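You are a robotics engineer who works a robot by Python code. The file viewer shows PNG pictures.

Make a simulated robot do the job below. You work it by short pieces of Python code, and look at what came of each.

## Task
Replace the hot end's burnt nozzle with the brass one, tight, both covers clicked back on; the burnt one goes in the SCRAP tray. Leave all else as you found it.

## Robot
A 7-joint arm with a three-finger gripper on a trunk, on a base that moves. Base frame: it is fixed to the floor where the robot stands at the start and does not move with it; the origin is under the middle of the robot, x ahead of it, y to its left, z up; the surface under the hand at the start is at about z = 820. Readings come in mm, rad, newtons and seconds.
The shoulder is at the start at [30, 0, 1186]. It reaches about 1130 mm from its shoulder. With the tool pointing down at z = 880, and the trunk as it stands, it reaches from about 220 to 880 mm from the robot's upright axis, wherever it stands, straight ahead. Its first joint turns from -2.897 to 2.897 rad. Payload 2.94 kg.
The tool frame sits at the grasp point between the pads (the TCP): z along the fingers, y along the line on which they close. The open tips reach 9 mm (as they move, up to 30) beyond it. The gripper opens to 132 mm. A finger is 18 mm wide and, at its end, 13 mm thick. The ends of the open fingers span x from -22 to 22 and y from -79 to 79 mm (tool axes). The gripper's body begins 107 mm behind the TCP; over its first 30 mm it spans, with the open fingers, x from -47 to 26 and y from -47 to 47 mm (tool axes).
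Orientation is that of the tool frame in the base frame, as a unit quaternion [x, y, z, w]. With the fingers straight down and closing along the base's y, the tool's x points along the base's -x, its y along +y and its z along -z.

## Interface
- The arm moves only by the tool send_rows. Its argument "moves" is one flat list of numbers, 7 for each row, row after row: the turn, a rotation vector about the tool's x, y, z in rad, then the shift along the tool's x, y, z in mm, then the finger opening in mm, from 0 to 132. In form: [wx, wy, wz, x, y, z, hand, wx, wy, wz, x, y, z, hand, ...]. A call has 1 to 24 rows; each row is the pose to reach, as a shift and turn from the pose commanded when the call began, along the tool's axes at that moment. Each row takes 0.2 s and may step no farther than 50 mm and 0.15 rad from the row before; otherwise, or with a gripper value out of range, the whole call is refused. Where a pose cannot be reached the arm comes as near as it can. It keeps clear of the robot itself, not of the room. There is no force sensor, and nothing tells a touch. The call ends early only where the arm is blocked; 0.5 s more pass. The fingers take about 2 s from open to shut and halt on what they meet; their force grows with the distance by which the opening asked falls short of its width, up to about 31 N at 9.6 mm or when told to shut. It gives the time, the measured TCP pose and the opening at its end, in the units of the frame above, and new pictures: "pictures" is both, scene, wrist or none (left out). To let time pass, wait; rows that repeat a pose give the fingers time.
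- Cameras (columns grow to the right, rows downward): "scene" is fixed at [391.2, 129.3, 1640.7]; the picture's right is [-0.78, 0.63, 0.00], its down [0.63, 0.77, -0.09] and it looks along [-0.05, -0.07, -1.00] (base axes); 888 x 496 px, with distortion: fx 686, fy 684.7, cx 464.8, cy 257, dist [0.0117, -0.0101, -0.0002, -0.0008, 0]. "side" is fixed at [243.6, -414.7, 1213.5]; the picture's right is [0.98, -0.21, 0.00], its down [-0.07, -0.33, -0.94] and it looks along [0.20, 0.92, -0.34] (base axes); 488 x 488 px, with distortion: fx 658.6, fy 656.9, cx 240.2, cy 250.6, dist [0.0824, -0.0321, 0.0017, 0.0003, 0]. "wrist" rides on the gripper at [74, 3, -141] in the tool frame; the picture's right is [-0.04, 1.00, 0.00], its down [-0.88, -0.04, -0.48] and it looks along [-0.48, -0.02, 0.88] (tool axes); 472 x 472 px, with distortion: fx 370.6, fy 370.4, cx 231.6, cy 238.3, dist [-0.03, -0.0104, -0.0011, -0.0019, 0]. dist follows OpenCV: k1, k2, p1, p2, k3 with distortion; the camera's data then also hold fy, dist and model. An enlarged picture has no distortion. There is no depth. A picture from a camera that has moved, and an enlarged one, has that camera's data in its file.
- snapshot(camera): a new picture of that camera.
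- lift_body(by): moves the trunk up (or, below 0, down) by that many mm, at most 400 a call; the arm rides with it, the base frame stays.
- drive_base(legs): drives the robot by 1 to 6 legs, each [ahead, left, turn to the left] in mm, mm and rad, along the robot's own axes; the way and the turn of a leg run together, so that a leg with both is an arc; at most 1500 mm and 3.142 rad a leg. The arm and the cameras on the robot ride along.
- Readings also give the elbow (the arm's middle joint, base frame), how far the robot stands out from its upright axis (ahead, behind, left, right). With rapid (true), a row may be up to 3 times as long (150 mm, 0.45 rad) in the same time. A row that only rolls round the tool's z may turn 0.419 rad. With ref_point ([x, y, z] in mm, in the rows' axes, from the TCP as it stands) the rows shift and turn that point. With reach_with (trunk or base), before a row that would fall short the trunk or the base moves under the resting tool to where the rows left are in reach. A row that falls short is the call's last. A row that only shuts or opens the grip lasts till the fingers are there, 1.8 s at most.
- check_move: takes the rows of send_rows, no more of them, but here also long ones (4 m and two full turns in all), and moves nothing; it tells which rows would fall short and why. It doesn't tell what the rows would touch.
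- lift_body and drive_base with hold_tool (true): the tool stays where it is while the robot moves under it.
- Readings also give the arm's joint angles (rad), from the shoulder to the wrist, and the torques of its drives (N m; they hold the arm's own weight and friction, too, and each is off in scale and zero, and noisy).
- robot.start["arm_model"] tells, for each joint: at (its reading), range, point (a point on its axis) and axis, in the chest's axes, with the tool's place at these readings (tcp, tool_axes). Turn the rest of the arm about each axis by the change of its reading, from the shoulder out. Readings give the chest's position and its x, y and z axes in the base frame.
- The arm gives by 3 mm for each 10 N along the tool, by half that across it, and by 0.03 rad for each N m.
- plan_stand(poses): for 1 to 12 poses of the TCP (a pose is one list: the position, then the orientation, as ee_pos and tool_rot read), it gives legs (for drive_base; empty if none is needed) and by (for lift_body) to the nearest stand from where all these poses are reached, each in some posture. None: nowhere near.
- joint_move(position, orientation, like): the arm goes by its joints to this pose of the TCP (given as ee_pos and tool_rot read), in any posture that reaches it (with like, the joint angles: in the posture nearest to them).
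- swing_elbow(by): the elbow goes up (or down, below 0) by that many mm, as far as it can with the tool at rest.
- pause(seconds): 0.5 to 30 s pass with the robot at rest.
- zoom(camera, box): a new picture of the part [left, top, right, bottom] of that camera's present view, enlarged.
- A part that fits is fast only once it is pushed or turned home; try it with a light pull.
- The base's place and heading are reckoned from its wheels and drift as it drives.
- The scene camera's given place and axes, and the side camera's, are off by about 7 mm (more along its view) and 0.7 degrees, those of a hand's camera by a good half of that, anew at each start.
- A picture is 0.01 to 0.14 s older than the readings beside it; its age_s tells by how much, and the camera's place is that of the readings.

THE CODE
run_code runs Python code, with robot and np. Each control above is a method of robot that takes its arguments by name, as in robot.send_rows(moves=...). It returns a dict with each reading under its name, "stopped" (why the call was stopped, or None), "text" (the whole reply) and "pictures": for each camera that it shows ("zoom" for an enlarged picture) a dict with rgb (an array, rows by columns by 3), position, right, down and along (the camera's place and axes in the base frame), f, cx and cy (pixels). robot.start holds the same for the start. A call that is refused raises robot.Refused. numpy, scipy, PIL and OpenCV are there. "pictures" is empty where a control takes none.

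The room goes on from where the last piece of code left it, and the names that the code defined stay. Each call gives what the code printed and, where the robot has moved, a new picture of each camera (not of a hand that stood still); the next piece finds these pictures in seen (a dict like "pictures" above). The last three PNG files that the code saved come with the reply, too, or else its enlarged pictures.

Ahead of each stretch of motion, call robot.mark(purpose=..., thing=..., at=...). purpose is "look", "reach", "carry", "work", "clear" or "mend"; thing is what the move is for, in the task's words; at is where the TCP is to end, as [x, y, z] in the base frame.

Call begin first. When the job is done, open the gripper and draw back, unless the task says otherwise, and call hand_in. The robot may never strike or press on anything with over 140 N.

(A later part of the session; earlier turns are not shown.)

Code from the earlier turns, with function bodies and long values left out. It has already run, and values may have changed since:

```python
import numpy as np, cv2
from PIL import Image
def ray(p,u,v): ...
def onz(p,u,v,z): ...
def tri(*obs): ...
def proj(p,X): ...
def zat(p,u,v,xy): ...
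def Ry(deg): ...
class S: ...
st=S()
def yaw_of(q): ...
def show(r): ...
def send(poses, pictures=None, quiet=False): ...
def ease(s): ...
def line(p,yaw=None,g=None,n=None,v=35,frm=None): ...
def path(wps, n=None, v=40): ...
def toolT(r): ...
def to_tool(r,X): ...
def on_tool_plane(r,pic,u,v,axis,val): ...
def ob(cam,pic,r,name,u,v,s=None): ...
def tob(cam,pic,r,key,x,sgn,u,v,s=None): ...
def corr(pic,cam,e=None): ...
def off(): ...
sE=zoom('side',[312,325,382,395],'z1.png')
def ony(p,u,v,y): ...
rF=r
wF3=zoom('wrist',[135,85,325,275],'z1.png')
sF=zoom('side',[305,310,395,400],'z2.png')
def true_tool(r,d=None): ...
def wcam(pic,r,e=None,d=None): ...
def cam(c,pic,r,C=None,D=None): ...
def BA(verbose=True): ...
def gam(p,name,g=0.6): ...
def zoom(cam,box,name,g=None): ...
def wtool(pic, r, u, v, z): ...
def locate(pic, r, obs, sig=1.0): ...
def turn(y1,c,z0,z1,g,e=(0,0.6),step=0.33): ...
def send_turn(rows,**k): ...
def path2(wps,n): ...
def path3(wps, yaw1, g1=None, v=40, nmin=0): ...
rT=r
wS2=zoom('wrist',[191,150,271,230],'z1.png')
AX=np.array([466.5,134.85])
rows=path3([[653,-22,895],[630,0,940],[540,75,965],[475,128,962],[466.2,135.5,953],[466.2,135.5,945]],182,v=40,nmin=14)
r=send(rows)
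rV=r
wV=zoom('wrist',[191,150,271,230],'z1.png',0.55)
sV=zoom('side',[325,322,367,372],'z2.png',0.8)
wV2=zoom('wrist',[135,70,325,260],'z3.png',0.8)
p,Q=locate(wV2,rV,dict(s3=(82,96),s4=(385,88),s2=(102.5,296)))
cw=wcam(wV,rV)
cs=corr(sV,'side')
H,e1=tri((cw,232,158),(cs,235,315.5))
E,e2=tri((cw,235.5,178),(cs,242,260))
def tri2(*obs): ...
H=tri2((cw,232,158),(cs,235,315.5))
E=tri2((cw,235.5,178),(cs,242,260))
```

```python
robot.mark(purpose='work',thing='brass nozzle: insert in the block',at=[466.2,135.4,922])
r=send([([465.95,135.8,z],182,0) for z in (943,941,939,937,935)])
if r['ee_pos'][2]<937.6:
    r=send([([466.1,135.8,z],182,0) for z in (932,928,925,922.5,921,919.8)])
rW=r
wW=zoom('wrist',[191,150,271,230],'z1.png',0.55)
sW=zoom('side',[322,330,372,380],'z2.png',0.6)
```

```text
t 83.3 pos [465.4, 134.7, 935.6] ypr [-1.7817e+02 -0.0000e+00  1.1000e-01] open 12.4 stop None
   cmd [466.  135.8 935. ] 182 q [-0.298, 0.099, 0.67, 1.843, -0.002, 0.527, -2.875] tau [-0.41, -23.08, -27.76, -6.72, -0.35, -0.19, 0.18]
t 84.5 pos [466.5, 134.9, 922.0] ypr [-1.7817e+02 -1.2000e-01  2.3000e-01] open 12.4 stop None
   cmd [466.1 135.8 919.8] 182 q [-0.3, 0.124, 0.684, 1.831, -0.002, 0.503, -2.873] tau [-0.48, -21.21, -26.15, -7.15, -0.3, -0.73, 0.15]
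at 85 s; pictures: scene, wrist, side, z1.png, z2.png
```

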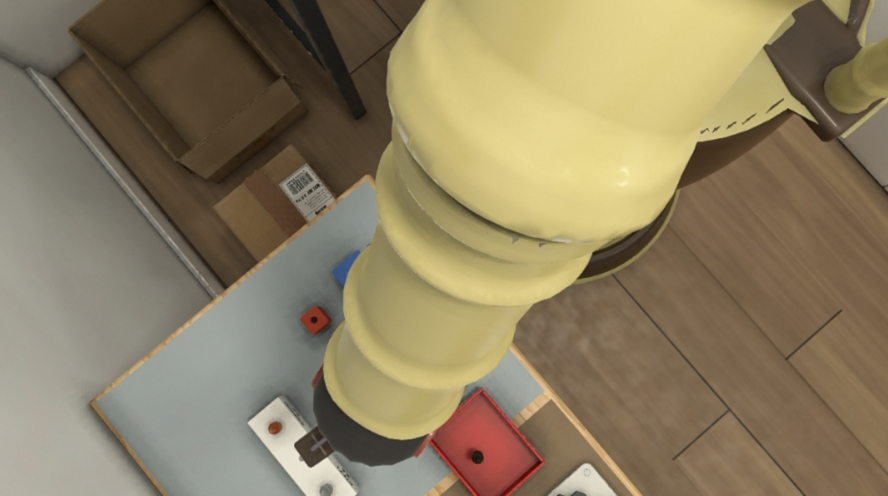

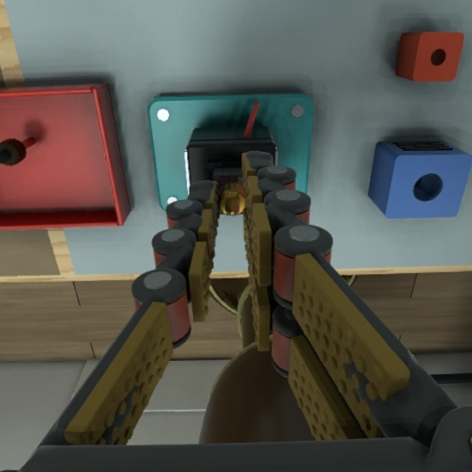

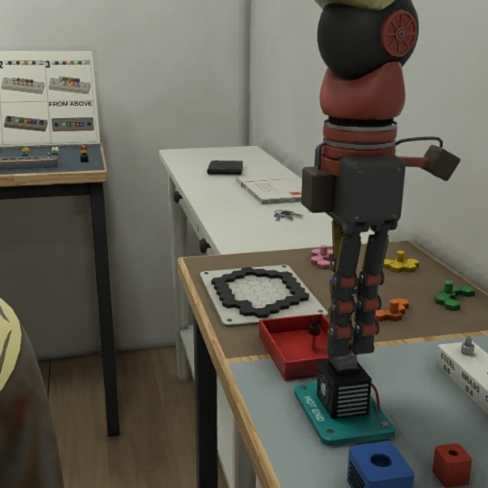

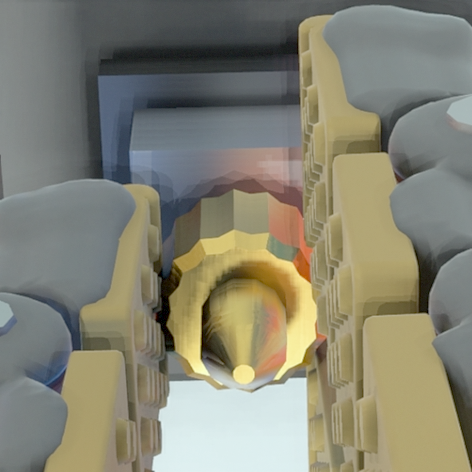

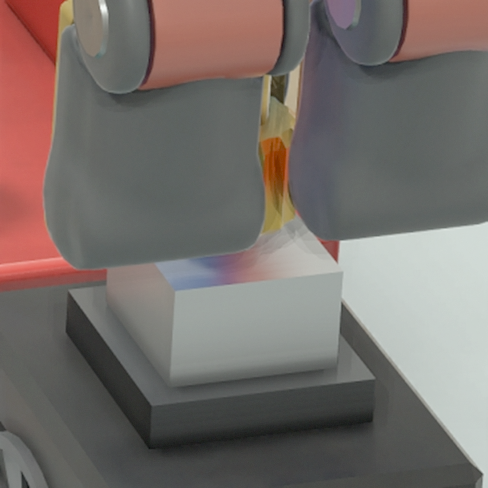

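```python
robot.mark(purpose='work',thing='brass nozzle: screw in, first stroke',at=[466,135.4,921])
C0=np.array([466.2,135.2])
r=send(turn(-145,C0,919.5,918.6,0))
rX=r
wX=zoom('wrist',[191,150,271,230],'z1.png',0.55)
sX=zoom('side',[315,320,380,385],'z2.png',0.7)
wX2=zoom('wrist',[125,55,335,265],'z3.png')
```

```text
t 88.9 pos [466.2, 134.9, 921.5] ypr [-1.4498e+02 -7.0000e-02 -1.4000e-01] open 12.4 stop None
   cmd [465.9 135.7 918.6] -145.0 q [-0.297, 0.124, 0.686, 1.834, 0.005, 0.496, 2.824] tau [0.29, -21.53, -25.79, -6.39, -0.48, -0.45, 0.02]
at 89 s; pictures: scene, wrist, side, z1.png, z2.png, z3.png
```

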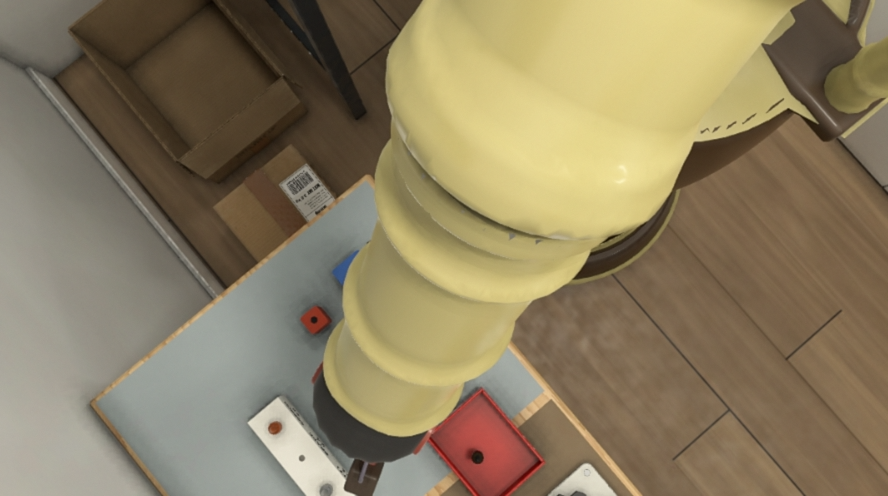

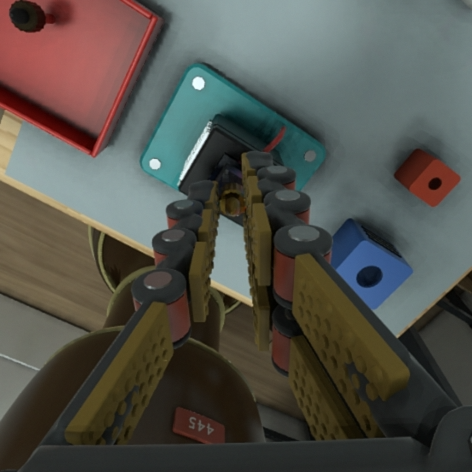

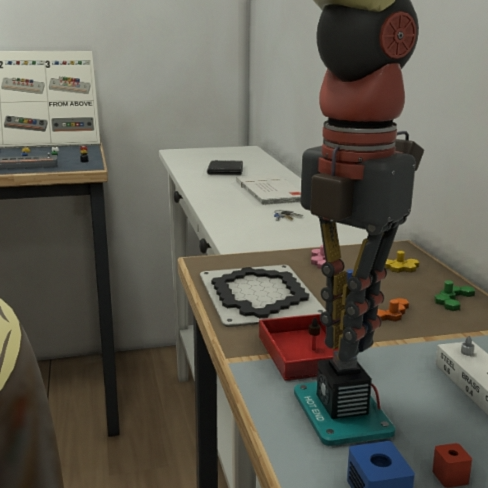

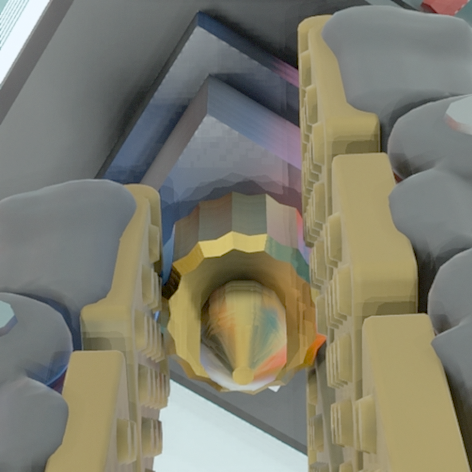

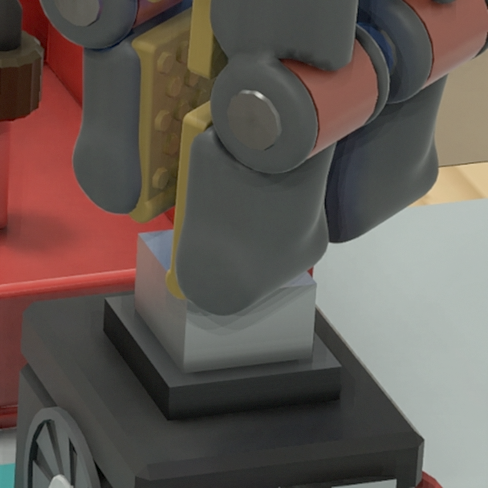

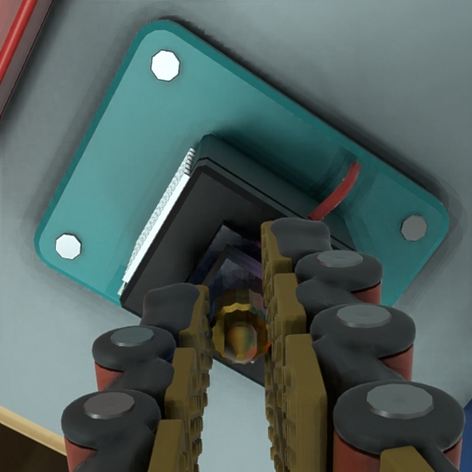

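```python
robot.mark(purpose='work',thing='brass nozzle: screw in, second stroke',at=[466,135.4,920])
r=send([([465.9,135.7,920.0],-145,27)],quiet=True)
sY=zoom('side',[325,328,370,378],'z1.png',0.7)
r=send(turn(182,C0,920.0,919.8,27,step=0.40)+[([466.2,135.8,919.8],182,0)])
r=send(turn(-145,C0,919.2,918.2,0))
wX=zoom('wrist',[191,150,271,230],'z3.png',0.55)
sX=zoom('side',[315,320,380,385],'z2.png',0.7)
```

```text
t 94.7 pos [467.4, 134.7, 921.4] ypr [-1.7782e+02  0.0000e+00 -1.1000e-01] open 12.3 stop None
   cmd [466.2 135.8 919.8] 182 q [-0.297, 0.12, 0.689, 1.833, 0.003, 0.494, -2.885] tau [-0.18, -23.83, -27.24, -6.77, -0.28, 0.02, 0.19]
t 99.1 pos [465.7, 135.2, 919.7] ypr [-145.09    0.29   -0.15] open 12.3 stop None
   cmd [465.9 135.7 918.2] -145.0 q [-0.297, 0.12, 0.693, 1.833, 0.009, 0.49, 2.82] tau [0.17, -21.1, -25.62, -5.46, -0.48, 0.76, 0.09]
at 99 s; pictures: scene, wrist, side, z1.png, z3.png, z2.png
```

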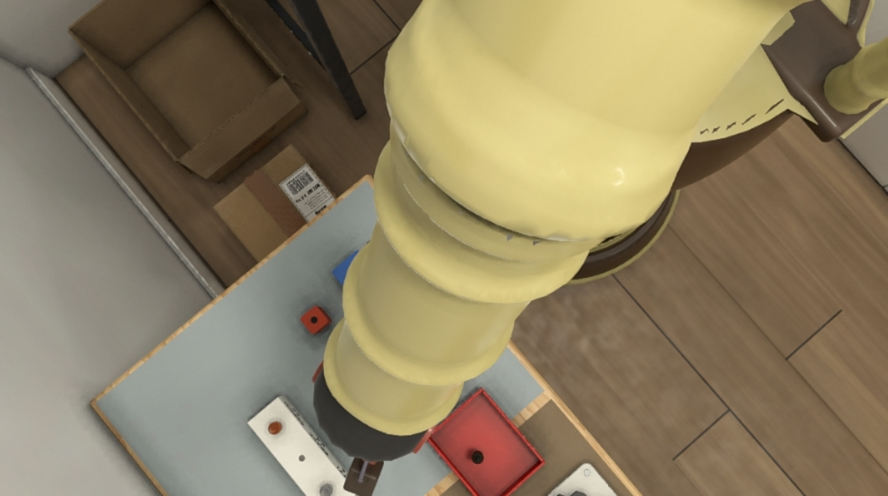

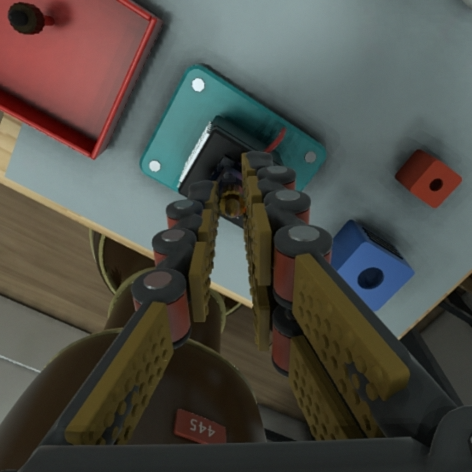

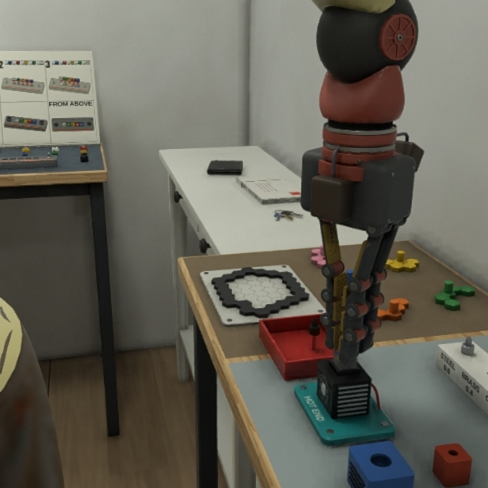

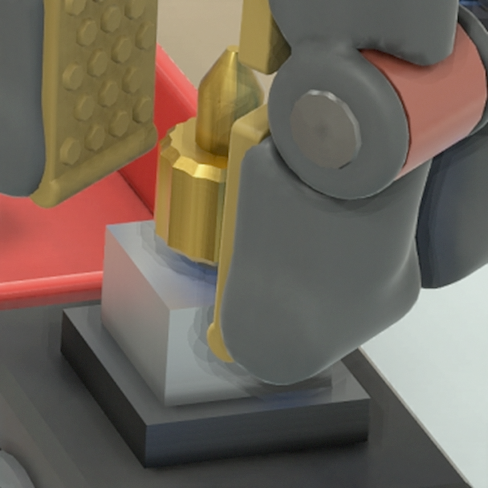

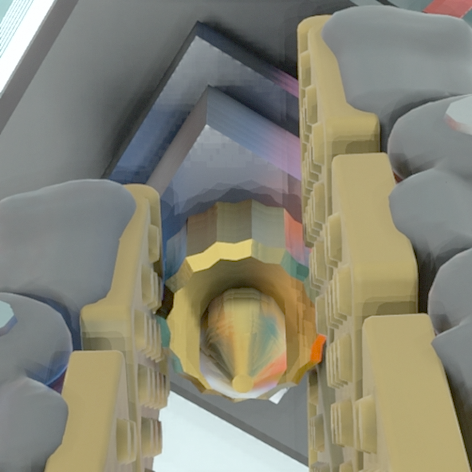

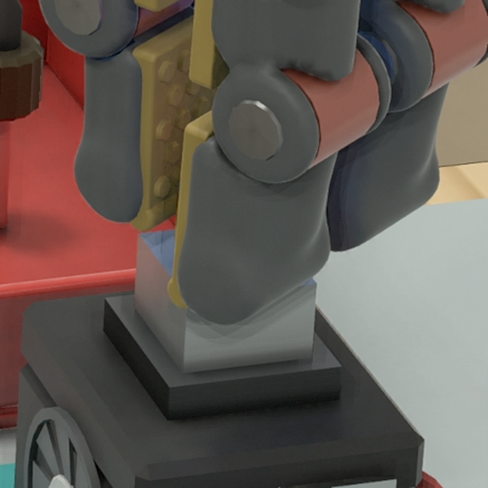

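```python
robot.mark(purpose='work',thing='brass nozzle: screw in, third stroke',at=[466,135.4,919.5])
r=send([([465.9,135.7,919.2],-145,27)],quiet=True)
sY2=zoom('side',[325,328,370,378],'z1.png',0.7)
r=send(turn(182,C0,919.2,919.1,27,step=0.40)+[([466.2,135.8,919.1],182,0)])
wX0=zoom('wrist',[206,170,256,220],'z3.png',0.55)
r=send(turn(-145,C0,918.8,917.9,0))
wX=zoom('wrist',[206,170,256,220],'z2.png',0.55)
```

```text
t 104.6 pos [466.3, 136.1, 919.1] ypr [-1.7794e+02 -1.2000e-01  1.1000e-01] open 12.5 stop None
   cmd [466.2 135.8 919.1] 182 q [-0.3, 0.124, 0.691, 1.829, 0.0, 0.494, -2.878] tau [-0.74, -24.28, -28.13, -7.21, -0.12, -0.12, 0.06]
t 109.0 pos [465.1, 134.8, 917.5] ypr [-1.4483e+02 -1.4000e-01  7.0000e-02] open 12.2 stop None
   cmd [465.9 135.7 917.9] -145.0 q [-0.3, 0.124, 0.696, 1.827, 0.0, 0.494, 2.829] tau [-0.41, -24.68, -29.51, -8.16, -0.14, -0.64, 0.07]
at 109 s; pictures: scene, wrist, side, z1.png, z3.png, z2.png
```

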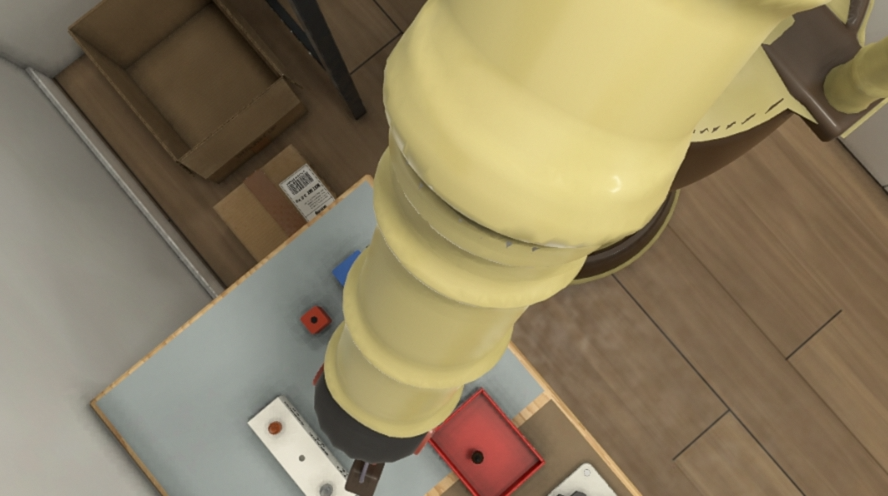

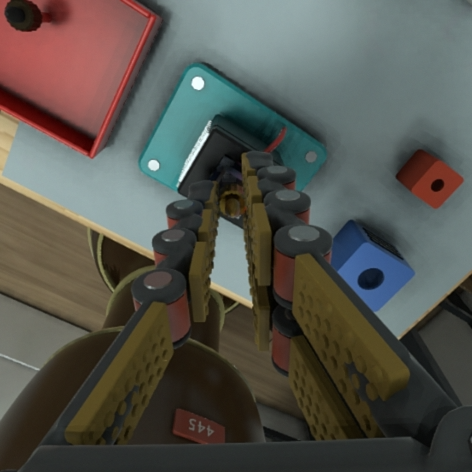

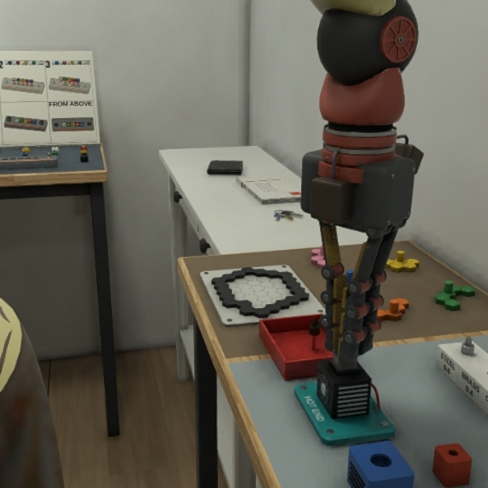

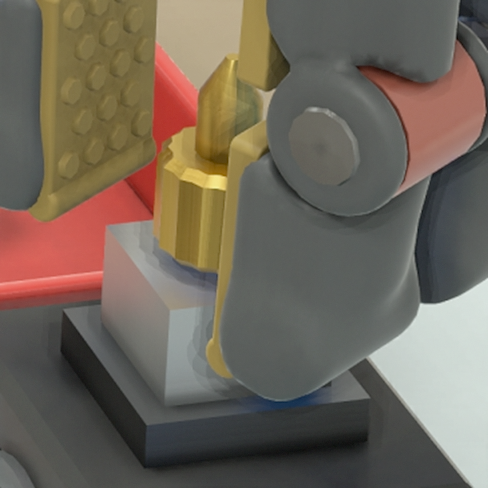

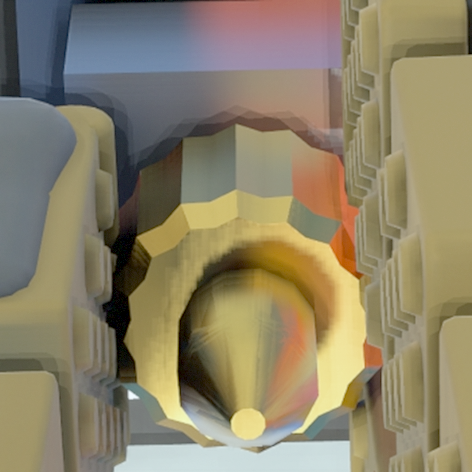

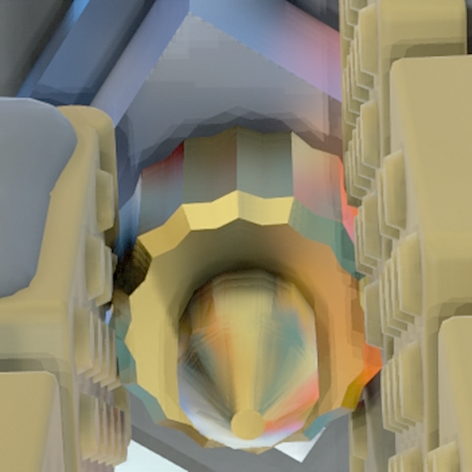

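```python
robot.mark(purpose='work',thing='brass nozzle: tighten',at=[466,135,919])
r=send([([465.9,135.7,918.8],-145,27)],quiet=True)
sY3=zoom('side',[325,328,370,378],'z1.png',0.7)
rows=turn(140,C0,918.8,918.8,27,step=0.40); r=send(rows+[(rows[-1][0],140,0)])
wY0=zoom('wrist',[206,170,256,220],'z3.png',0.55)
r=send(turn(35,C0,918.6,918.2,0,step=0.25))
wY1=zoom('wrist',[206,170,256,220],'z2.png',0.55)
```

```text
t 114.4 pos [467.2, 135.7, 920.2] ypr [ 1.4001e+02  1.1000e-01 -4.0000e-02] open 12.4 stop None
   cmd [466.6 135.7 918.8] 140 q [-0.298, 0.122, 0.691, 1.831, 0.0, 0.494, -2.149] tau [0.7, -23.97, -26.51, -5.88, -0.39, 0.54, 0.06]
t 116.7 pos [465.9, 134.2, 920.8] ypr [35.38  0.07  0.14] open 11.8 stop None
   cmd [466.5 134.7 918.2] 35.0 q [-0.297, 0.122, 0.693, 1.829, -0.002, 0.496, -0.319] tau [-0.76, -22.02, -26.85, -6.44, -0.11, 0.01, 0.24]
at 117 s; pictures: scene, wrist, side, z1.png, z3.png, z2.png
```

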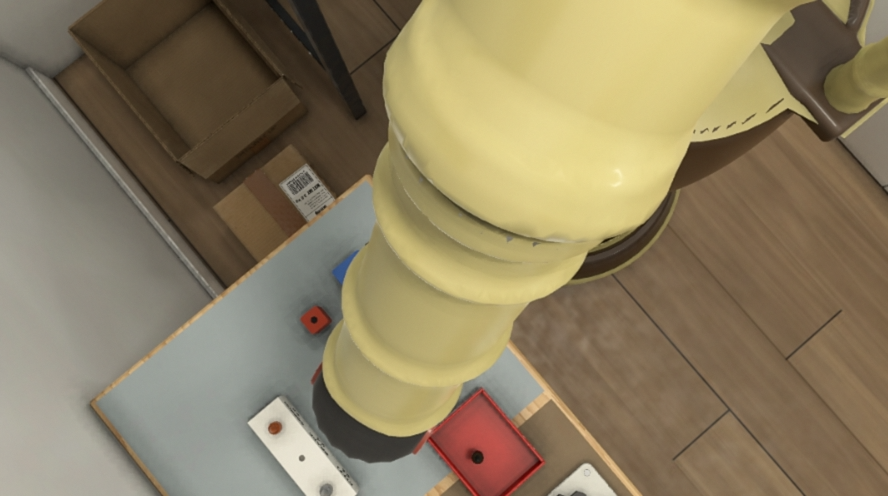

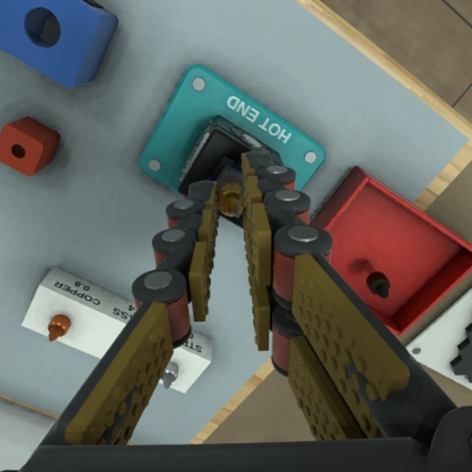

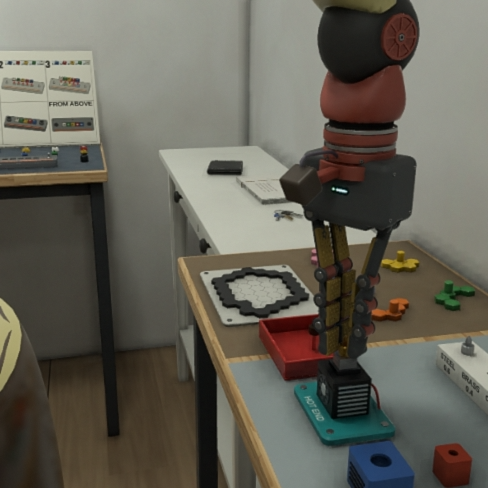

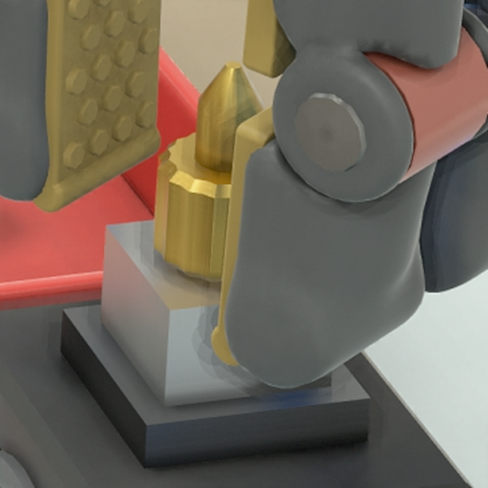

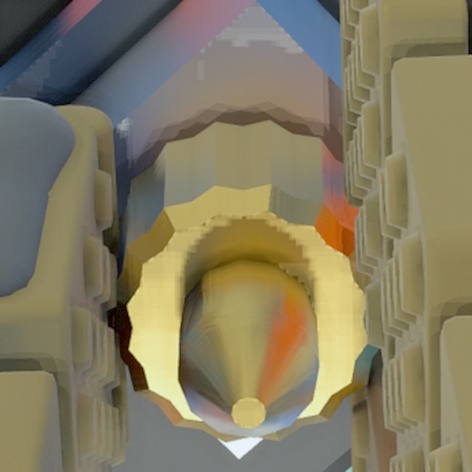

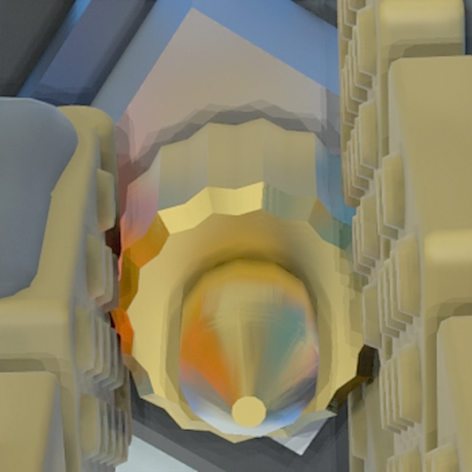

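```python
def tstep(y1,z=918.4,n=3):
    y0=st.yaw
    return [(np.r_[C0,z]-Ry(y0+(y1-y0)*i/n).apply([0,0.6,0]),y0+(y1-y0)*i/n,0) for i in range(1,n+1)]
r=send(tstep(18)); rY2=r
wY2=zoom('wrist',[206,170,256,220],'z1.png',0.55)
r=send(tstep(1.1)); rY3=r
wY3=zoom('wrist',[206,170,256,220],'z2.png',0.55)
sY4=zoom('side',[325,328,370,378],'z3.png',0.7)
```

```text
t 117.7 pos [466.0, 134.1, 920.7] ypr [18.53  0.08  0.24] open 12.5 stop None
   cmd [466.4 134.6 918.4] 18.0 q [-0.293, 0.12, 0.693, 1.831, 0.009, 0.492, -0.038] tau [-0.35, -22.01, -26.26, -6.65, -0.37, 0.3, 0.29]
t 118.6 pos [466.2, 134.7, 920.4] ypr [ 1.38 -0.    0.34] open 12.5 stop None
   cmd [466.2 134.6 918.4] 1.1 q [-0.291, 0.12, 0.695, 1.833, 0.014, 0.49, 0.255] tau [0.42, -22.32, -25.9, -6.31, -0.31, 0.24, 0.23]
at 119 s; pictures: scene, wrist, side, z1.png, z2.png, z3.png
```

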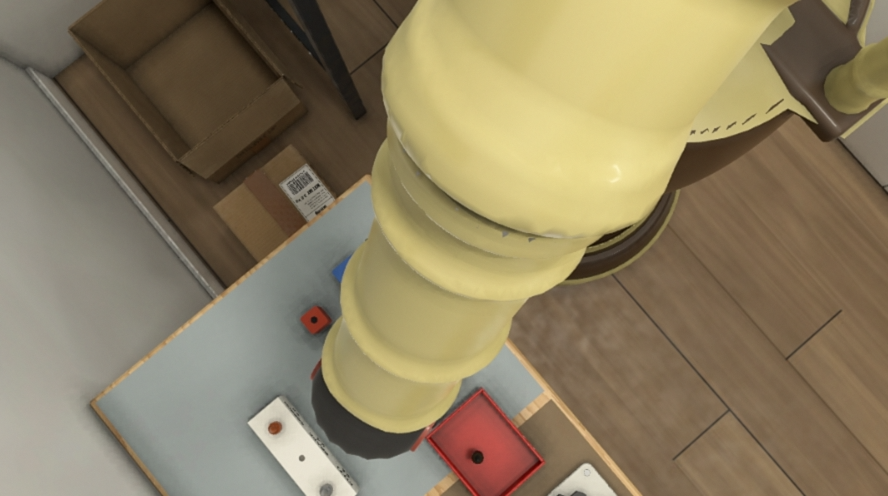

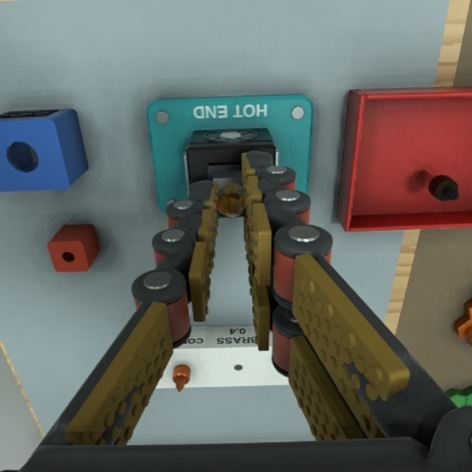

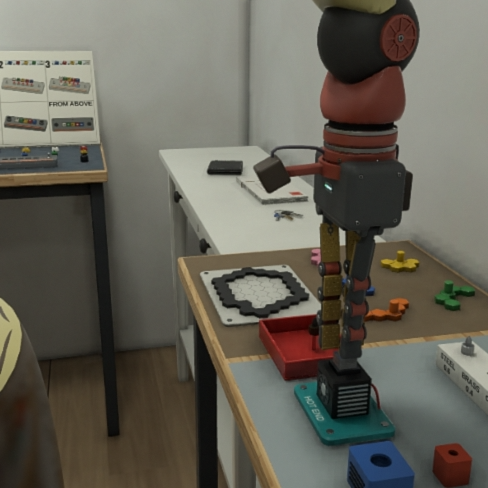

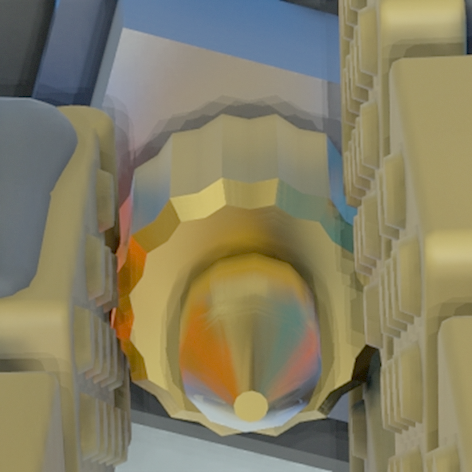

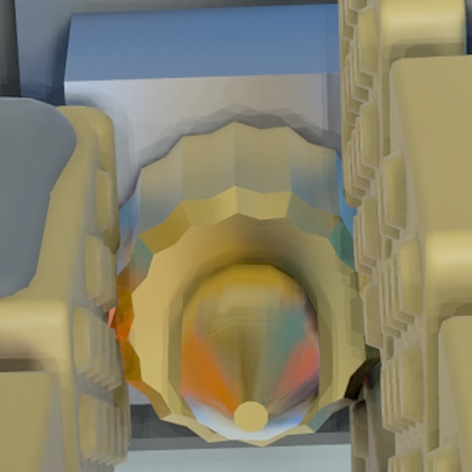

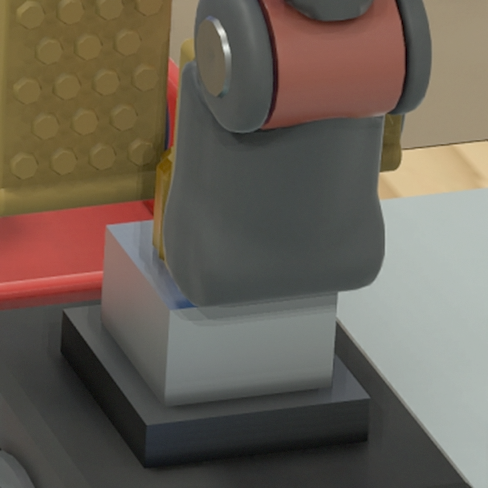

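```python
robot.mark(purpose='clear',thing='brass nozzle',at=[466,134.6,948])
r=send([([466.2,134.6,919],1.1,30)],quiet=True)
robot.mark(purpose='reach',thing='inner (red) cover',at=[525.7,25,858])
rows=path3([[466.3,134.5,940],[480,108,955],[518,38,925],[525.3,25.8,890],[525.4,25.8,857.5]],1.1,40,nmin=12); print(len(rows))
r=send(rows)
rZ=r
wZ=zoom('wrist',[135,85,325,275],'z1.png')
sZ=zoom('side',[325,328,370,378],'z2.png')
zZ=zoom('scene',[391,350,431,380],'z3.png')
```

```text
12
t 122.5 pos [524.3, 25.2, 859.7] ypr [1.15 0.   0.  ] open 39.6 stop None
   cmd [525.4  25.8 857.5] 1.1 q [-0.047, 0.295, 0.716, 1.691, 0.005, 0.436, 0.023] tau [-0.55, -27.75, -28.31, -6.11, -0.18, -0.14, 0.18]
at 123 s; pictures: scene, wrist, side, z1.png, z2.png, z3.png
```

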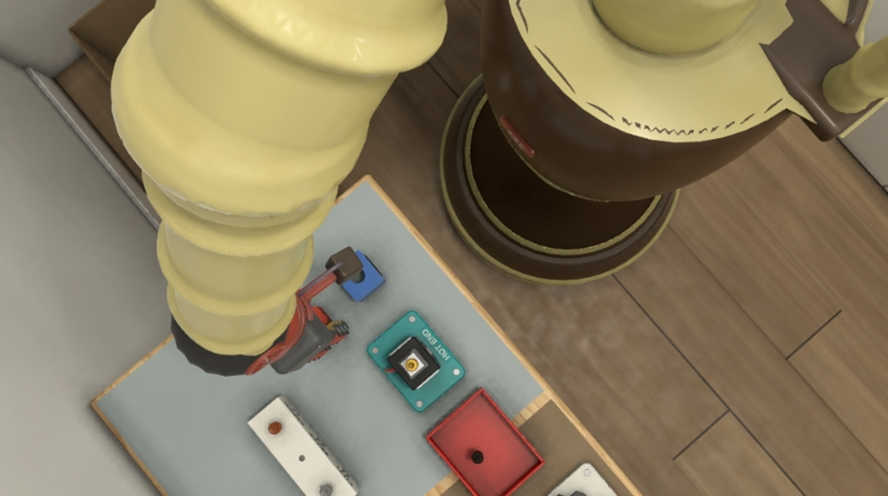

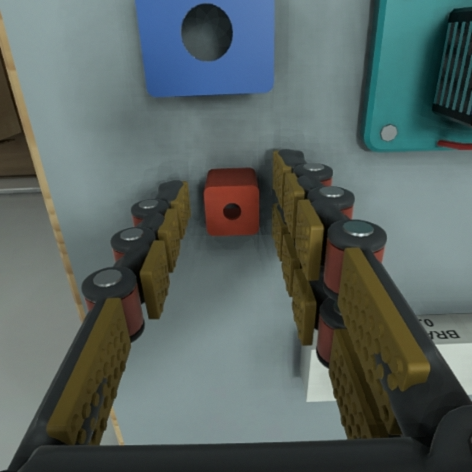

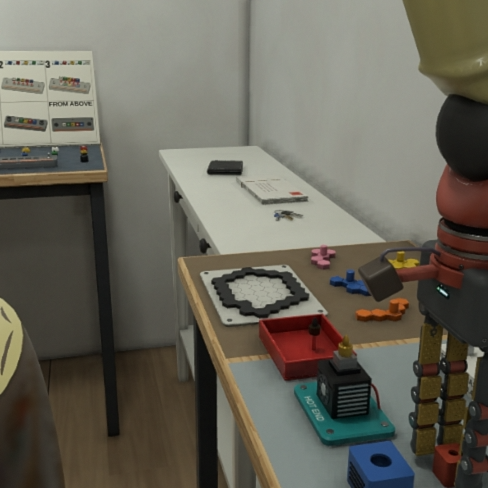

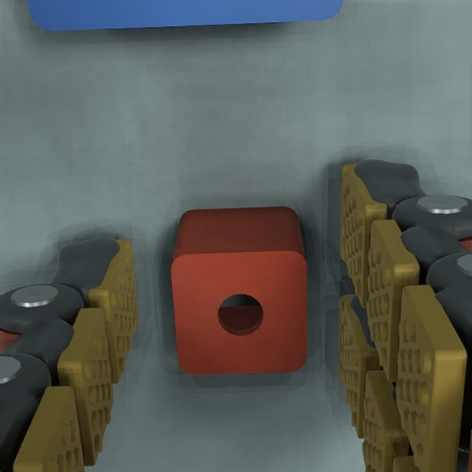

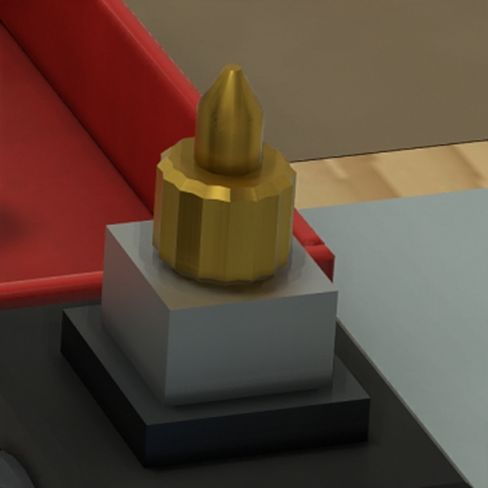

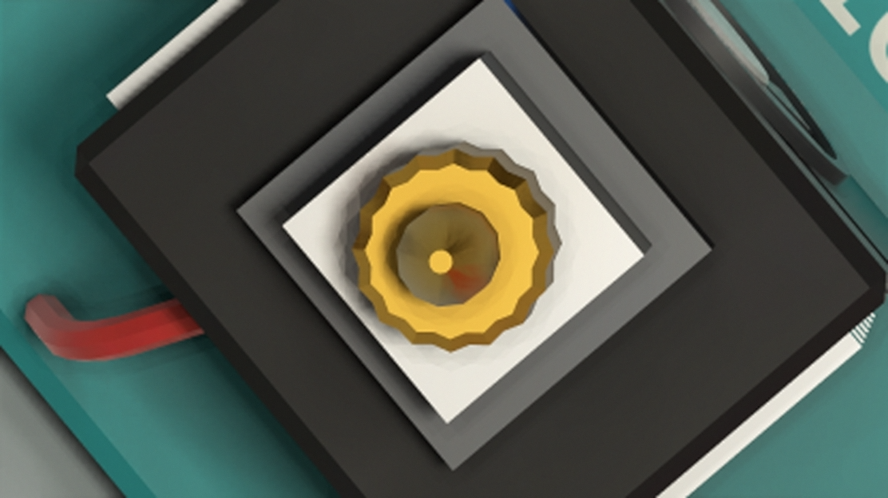

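```python
r=send([([525.4,26.3,857.0],1.1,32),([525.4,26.3,857.0],1.1,10)])
wZ2=zoom('wrist',[135,85,325,275],'z3.png')
robot.mark(purpose='carry',thing='inner (red) cover back to the hot end',at=[466.4,135,950])
rows=path3([[525,27,885],[512,52,940],[480,112,966],[466.6,135,962],[466.5,135.3,951]],1.1,nmin=12); print(len(rows))
r=send(rows)
rAA=r
wAA=zoom('wrist',[135,85,325,275],'z1.png')
sAA=zoom('side',[305,295,395,385],'z2.png')
```

```text
t 123.9 pos [525.3, 25.4, 859.0] ypr [1.15 0.11 0.  ] open 23.7 stop None
   cmd [525.4  26.3 857. ] 1.1 q [-0.049, 0.298, 0.714, 1.688, 0.0, 0.44, 0.028] tau [-0.51, -26.3, -28.43, -6.34, -0.09, -0.19, 0.08]
12
t 126.8 pos [465.5, 134.5, 953.7] ypr [1.15 0.   0.  ] open 23.7 stop None
   cmd [466.5 135.3 951. ] 1.1 q [-0.298, 0.07, 0.66, 1.848, 0.002, 0.562, 0.278] tau [-1.18, -21.68, -27.67, -7.62, -0.27, -0.16, 0.18]
at 127 s; pictures: scene, wrist, side, z3.png, z1.png, z2.png
```

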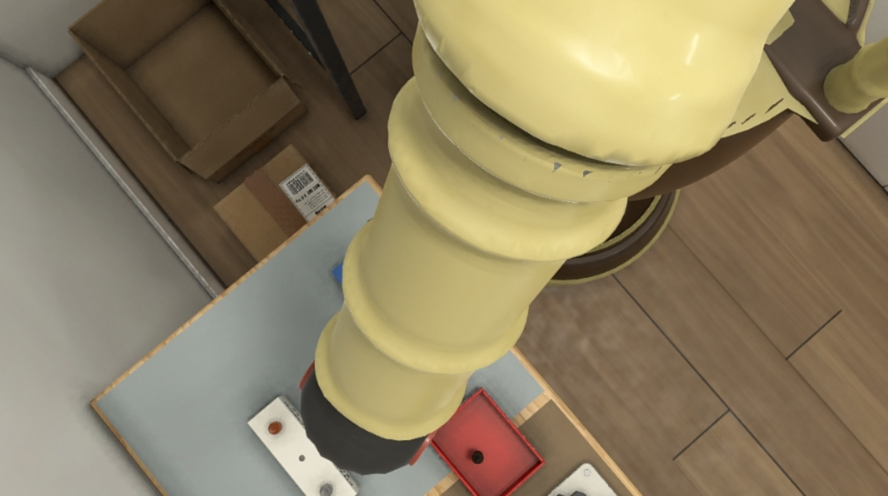

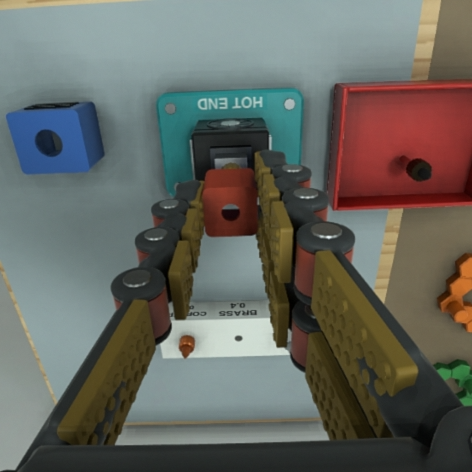

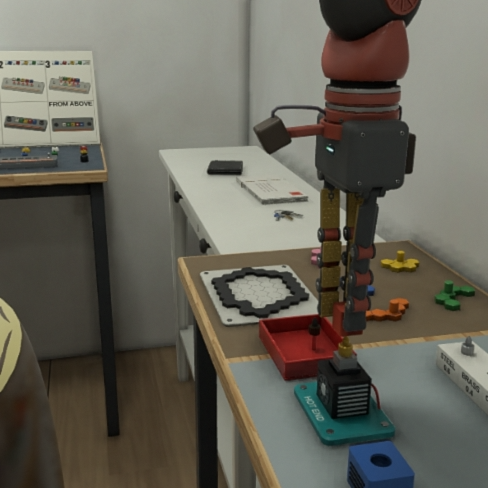

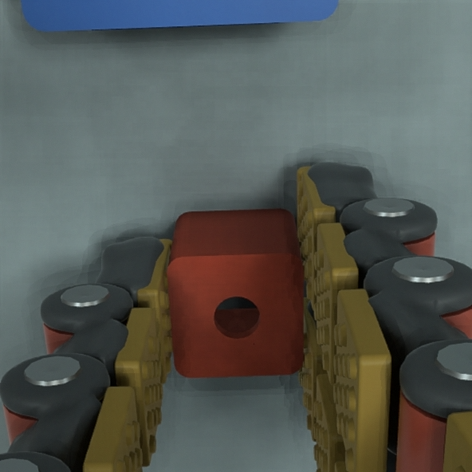

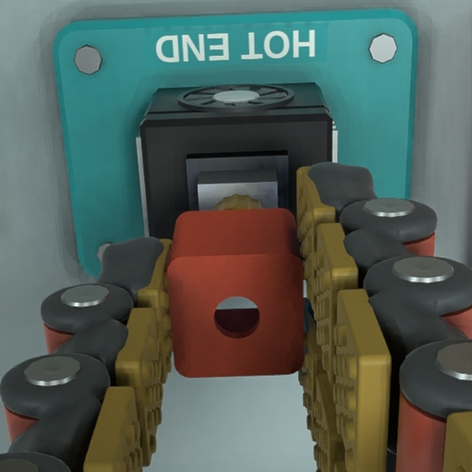

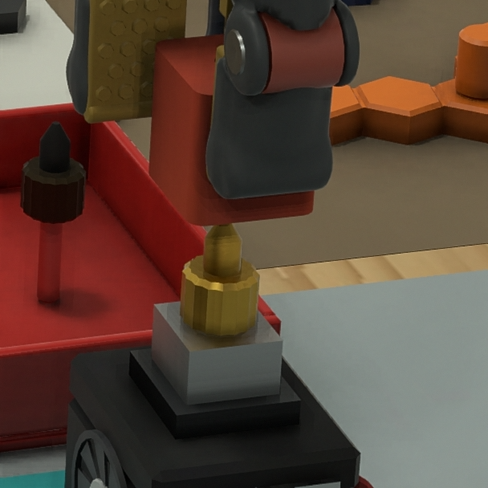

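```python
p,Q=locate(wAA,rAA,dict(s1=(88,59.5),s2=(383.5,48)))
pF,QF=true_tool(rF); print(pF, np.degrees((Q*QF.inv()).as_rotvec()))
sock=QF.inv().apply(np.r_[AX,881]-pF); print(sock, p+Q.apply(sock), 'hole top',wtool(wF3,rF,236.5,316.5,pF[2]-907),wtool(wAA,rAA,237,317.5,pF[2]-907))
```

```text
true [466.05 134.53 953.63] res [ 0.2  0.2 -0.2  0. ]
[466.34645199 135.15787341 915.17506606] [ 0.25370864 -0.1627736   0.12327339]
[-0.24280862 -0.16109419 34.17555553] [466.29867341 134.37252865 919.45211879] hole top [-0.02 -0.17  8.18] [-0.22 -0.09  8.18]
at 127 s; pictures: none, as the robot has not moved
```

```python
robot.mark(purpose='work',thing='inner (red) cover: press on till it clicks',at=[466.4,135.2,915])
r=send([([466.6,135.8,z],1.1,10) for z in (947,940,933,927.5,924,921,918)])
if r['ee_pos'][2]<922:
    r=send([([466.6,135.8,z],1.1,10) for z in (915.5,913,911,909.5)])
rAB=r
wAB=zoom('wrist',[135,85,325,275],'z1.png')
sAB=zoom('side',[305,310,395,400],'z2.png')
```

```text
t 128.6 pos [466.4, 135.3, 919.8] ypr [ 1.15  0.23 -0.11] open 23.7 stop None
   cmd [466.6 135.8 918. ] 1.1 q [-0.298, 0.126, 0.693, 1.826, 0.002, 0.499, 0.276] tau [-0.53, -23.14, -28.73, -8.23, -0.16, -0.89, 0.11]
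t 129.6 pos [465.8, 136.0, 915.6] ypr [1.15 0.11 0.12] open 23.7 stop None
   cmd [466.6 135.8 909.5] 1.1 q [-0.297, 0.133, 0.698, 1.82, 0.005, 0.49, 0.271] tau [-0.15, -19.28, -24.72, -7.27, -0.34, -1.84, 0.13]
at 130 s; pictures: scene, wrist, side, z1.png, z2.png
```

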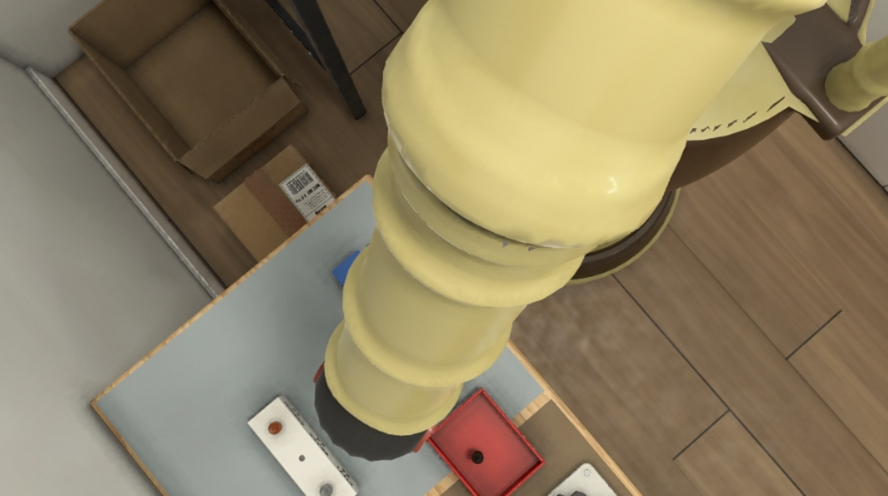

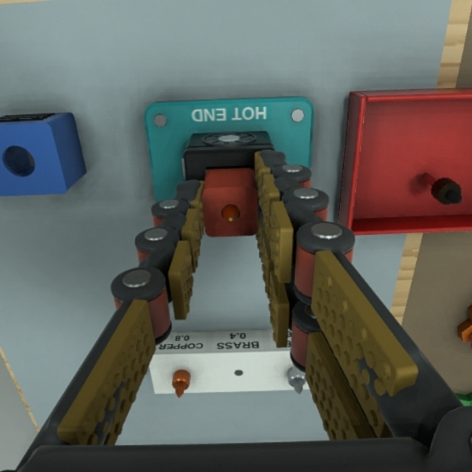

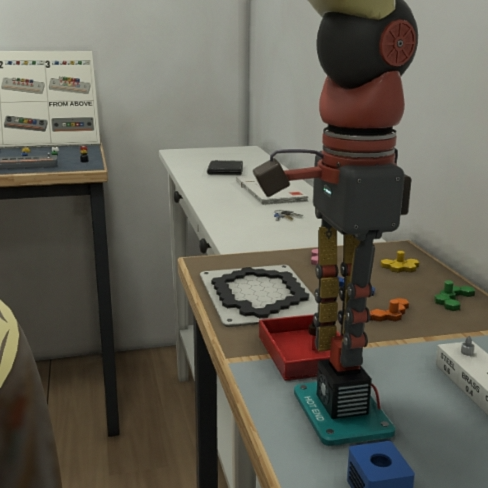

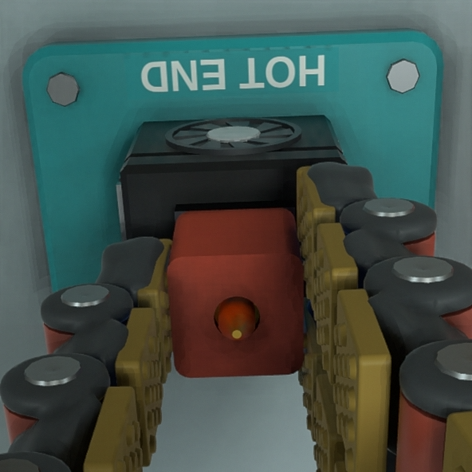

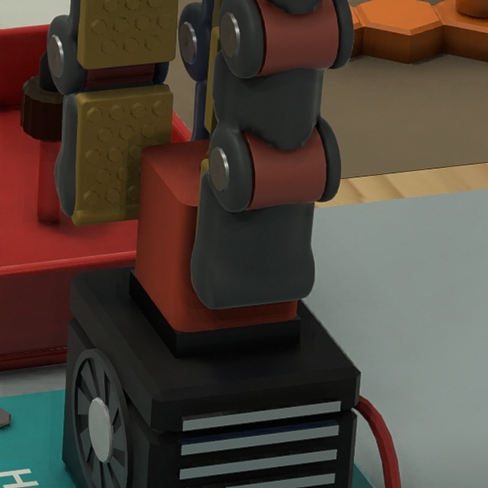

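```python
robot.mark(purpose='work',thing='inner (red) cover: light pull to check the click',at=[466.4,135.2,917])
r=send([([466.6,135.6,z],1.1,10) for z in (912,914.5,916.2)])
rAC=r
sAC=zoom('side',[305,310,395,400],'z2.png')
def shift(a,b,box):
    x0,y0,x1,y1=box
    A=cv2.cvtColor(a['rgb'],cv2.COLOR_RGB2GRAY).astype(np.float32); B=cv2.cvtColor(b['rgb'],cv2.COLOR_RGB2GRAY).astype(np.float32)
    W=np.array([[1,0,x0],[0,1,y0]],np.float32)
    cc,W=cv2.findTransformECC(A[y0:y1,x0:x1],B,W,cv2.MOTION_TRANSLATION,(3,100,1e-5),None,3)
    return round(cc,3),(W[:,2]-[x0,y0]).round(2)
for nm,b in (('pressed',sAB),('pulled',sAC)):
    print(nm,'sock rim',shift(sF,b,(150,312,290,340)),'finger',shift(sF,b,(215,130,260,200)),'base',shift(sF,b,(150,380,340,450)))
Image.fromarray(np.hstack([x['rgb'][120:380,110:350] for x in (sF,sAB,sAC)])).resize((1440,520),Image.LANCZOS).save('z1.png')
```

```text
t 130.3 pos [465.9, 136.0, 915.6] ypr [1.15 0.23 0.  ] open 23.7 stop None
   cmd [466.6 135.6 916.2] 1.1 q [-0.297, 0.129, 0.698, 1.824, 0.007, 0.492, 0.271] tau [0.55, -25.74, -30.63, -9.1, -0.44, -1.44, 0.08]
pressed sock rim (0.993, array([-0.16, -0.17])) finger (0.997, array([-2.38, -2.29])) base (0.999, array([-0.07, -0.01]))
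pulled sock rim (0.994, array([-0.12, -0.21])) finger (0.997, array([-2.09, -2.44])) base (0.999, array([-0.07, -0.01]))
at 130 s; pictures: scene, wrist, side, z2.png, z1.png
```

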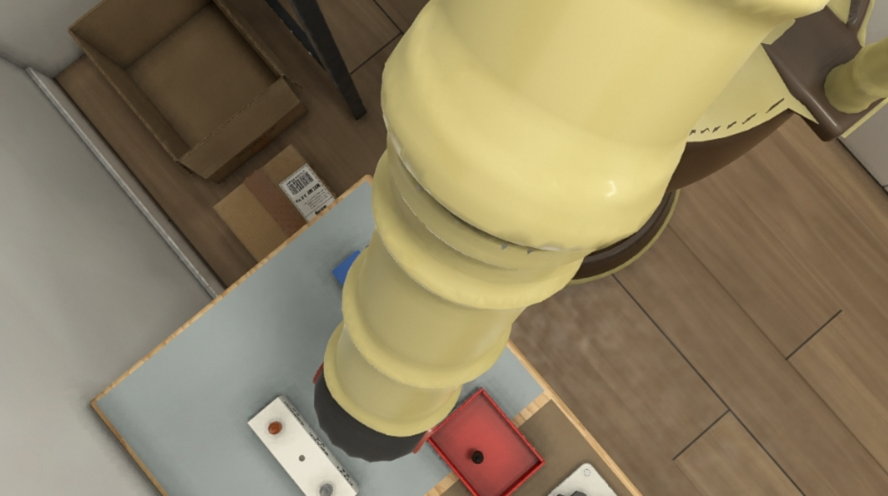

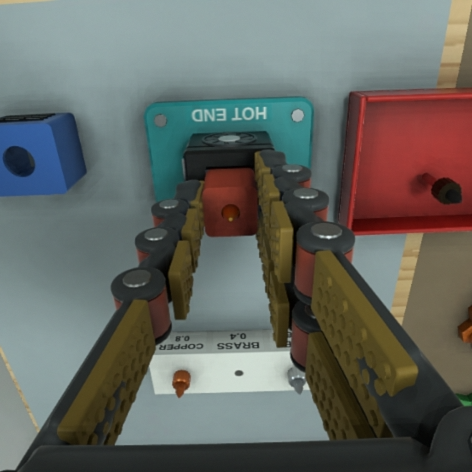

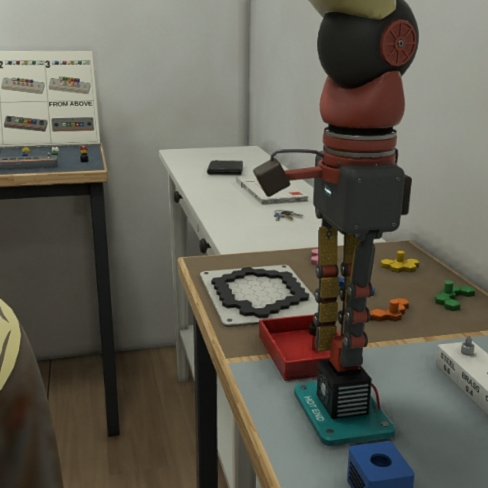

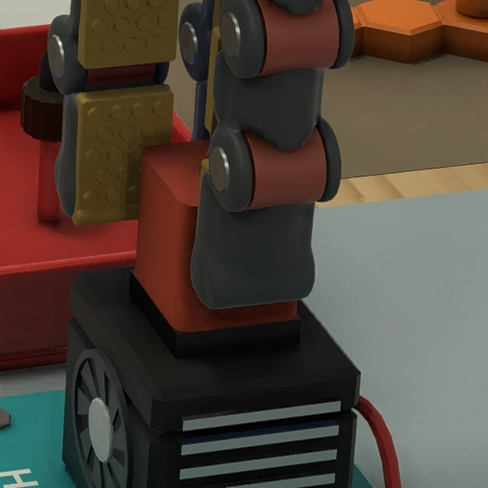

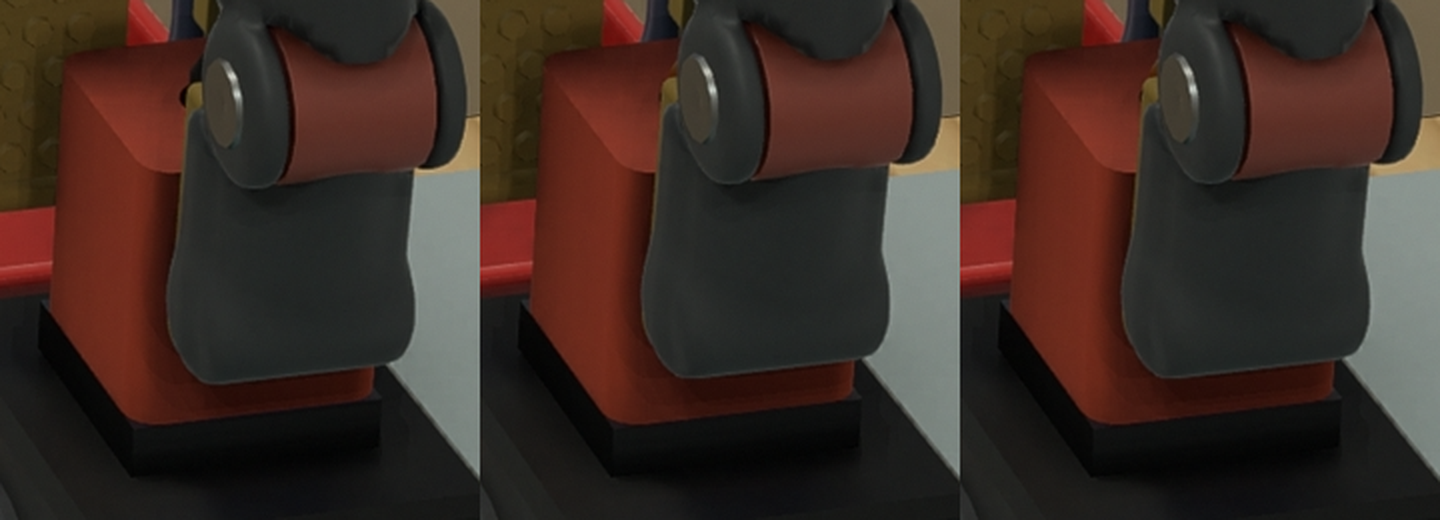

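```python
robot.mark(purpose='clear',thing='inner (red) cover',at=[466.4,135.2,948])
r=send([([466.6,135.6,914.2],1.1,10),([466.6,135.6,914.2],1.1,40)],quiet=True)
robot.mark(purpose='reach',thing='outer (blue) cover',at=[455,18,861])
rows=path3([[466.5,135,938],[464,108,956],[456.5,32,930],[455,19.3,898],[455,19.3,859.5]],1.1,62,nmin=12); print(len(rows))
r=send(rows)
rAD=r
wAD=zoom('wrist',[135,85,325,275],'z1.png')
sAD=zoom('side',[312,325,382,395],'z2.png')
print(shift(sE,sAD,(110,200,350,350)))
```

```text
12
t 134.2 pos [454.4, 17.7, 859.1] ypr [ 1.15 -0.11 -0.12] open 62.7 stop None
   cmd [455.   19.3 859.5] 1.1 q [-0.042, 0.166, 0.785, 1.852, -0.005, 0.333, 0.026] tau [-0.57, -22.6, -26.83, -5.55, -0.03, -0.01, 0.11]
(0.559, array([13.23, -2.2 ]))
at 134 s; pictures: scene, wrist, side, z1.png, z2.png
```

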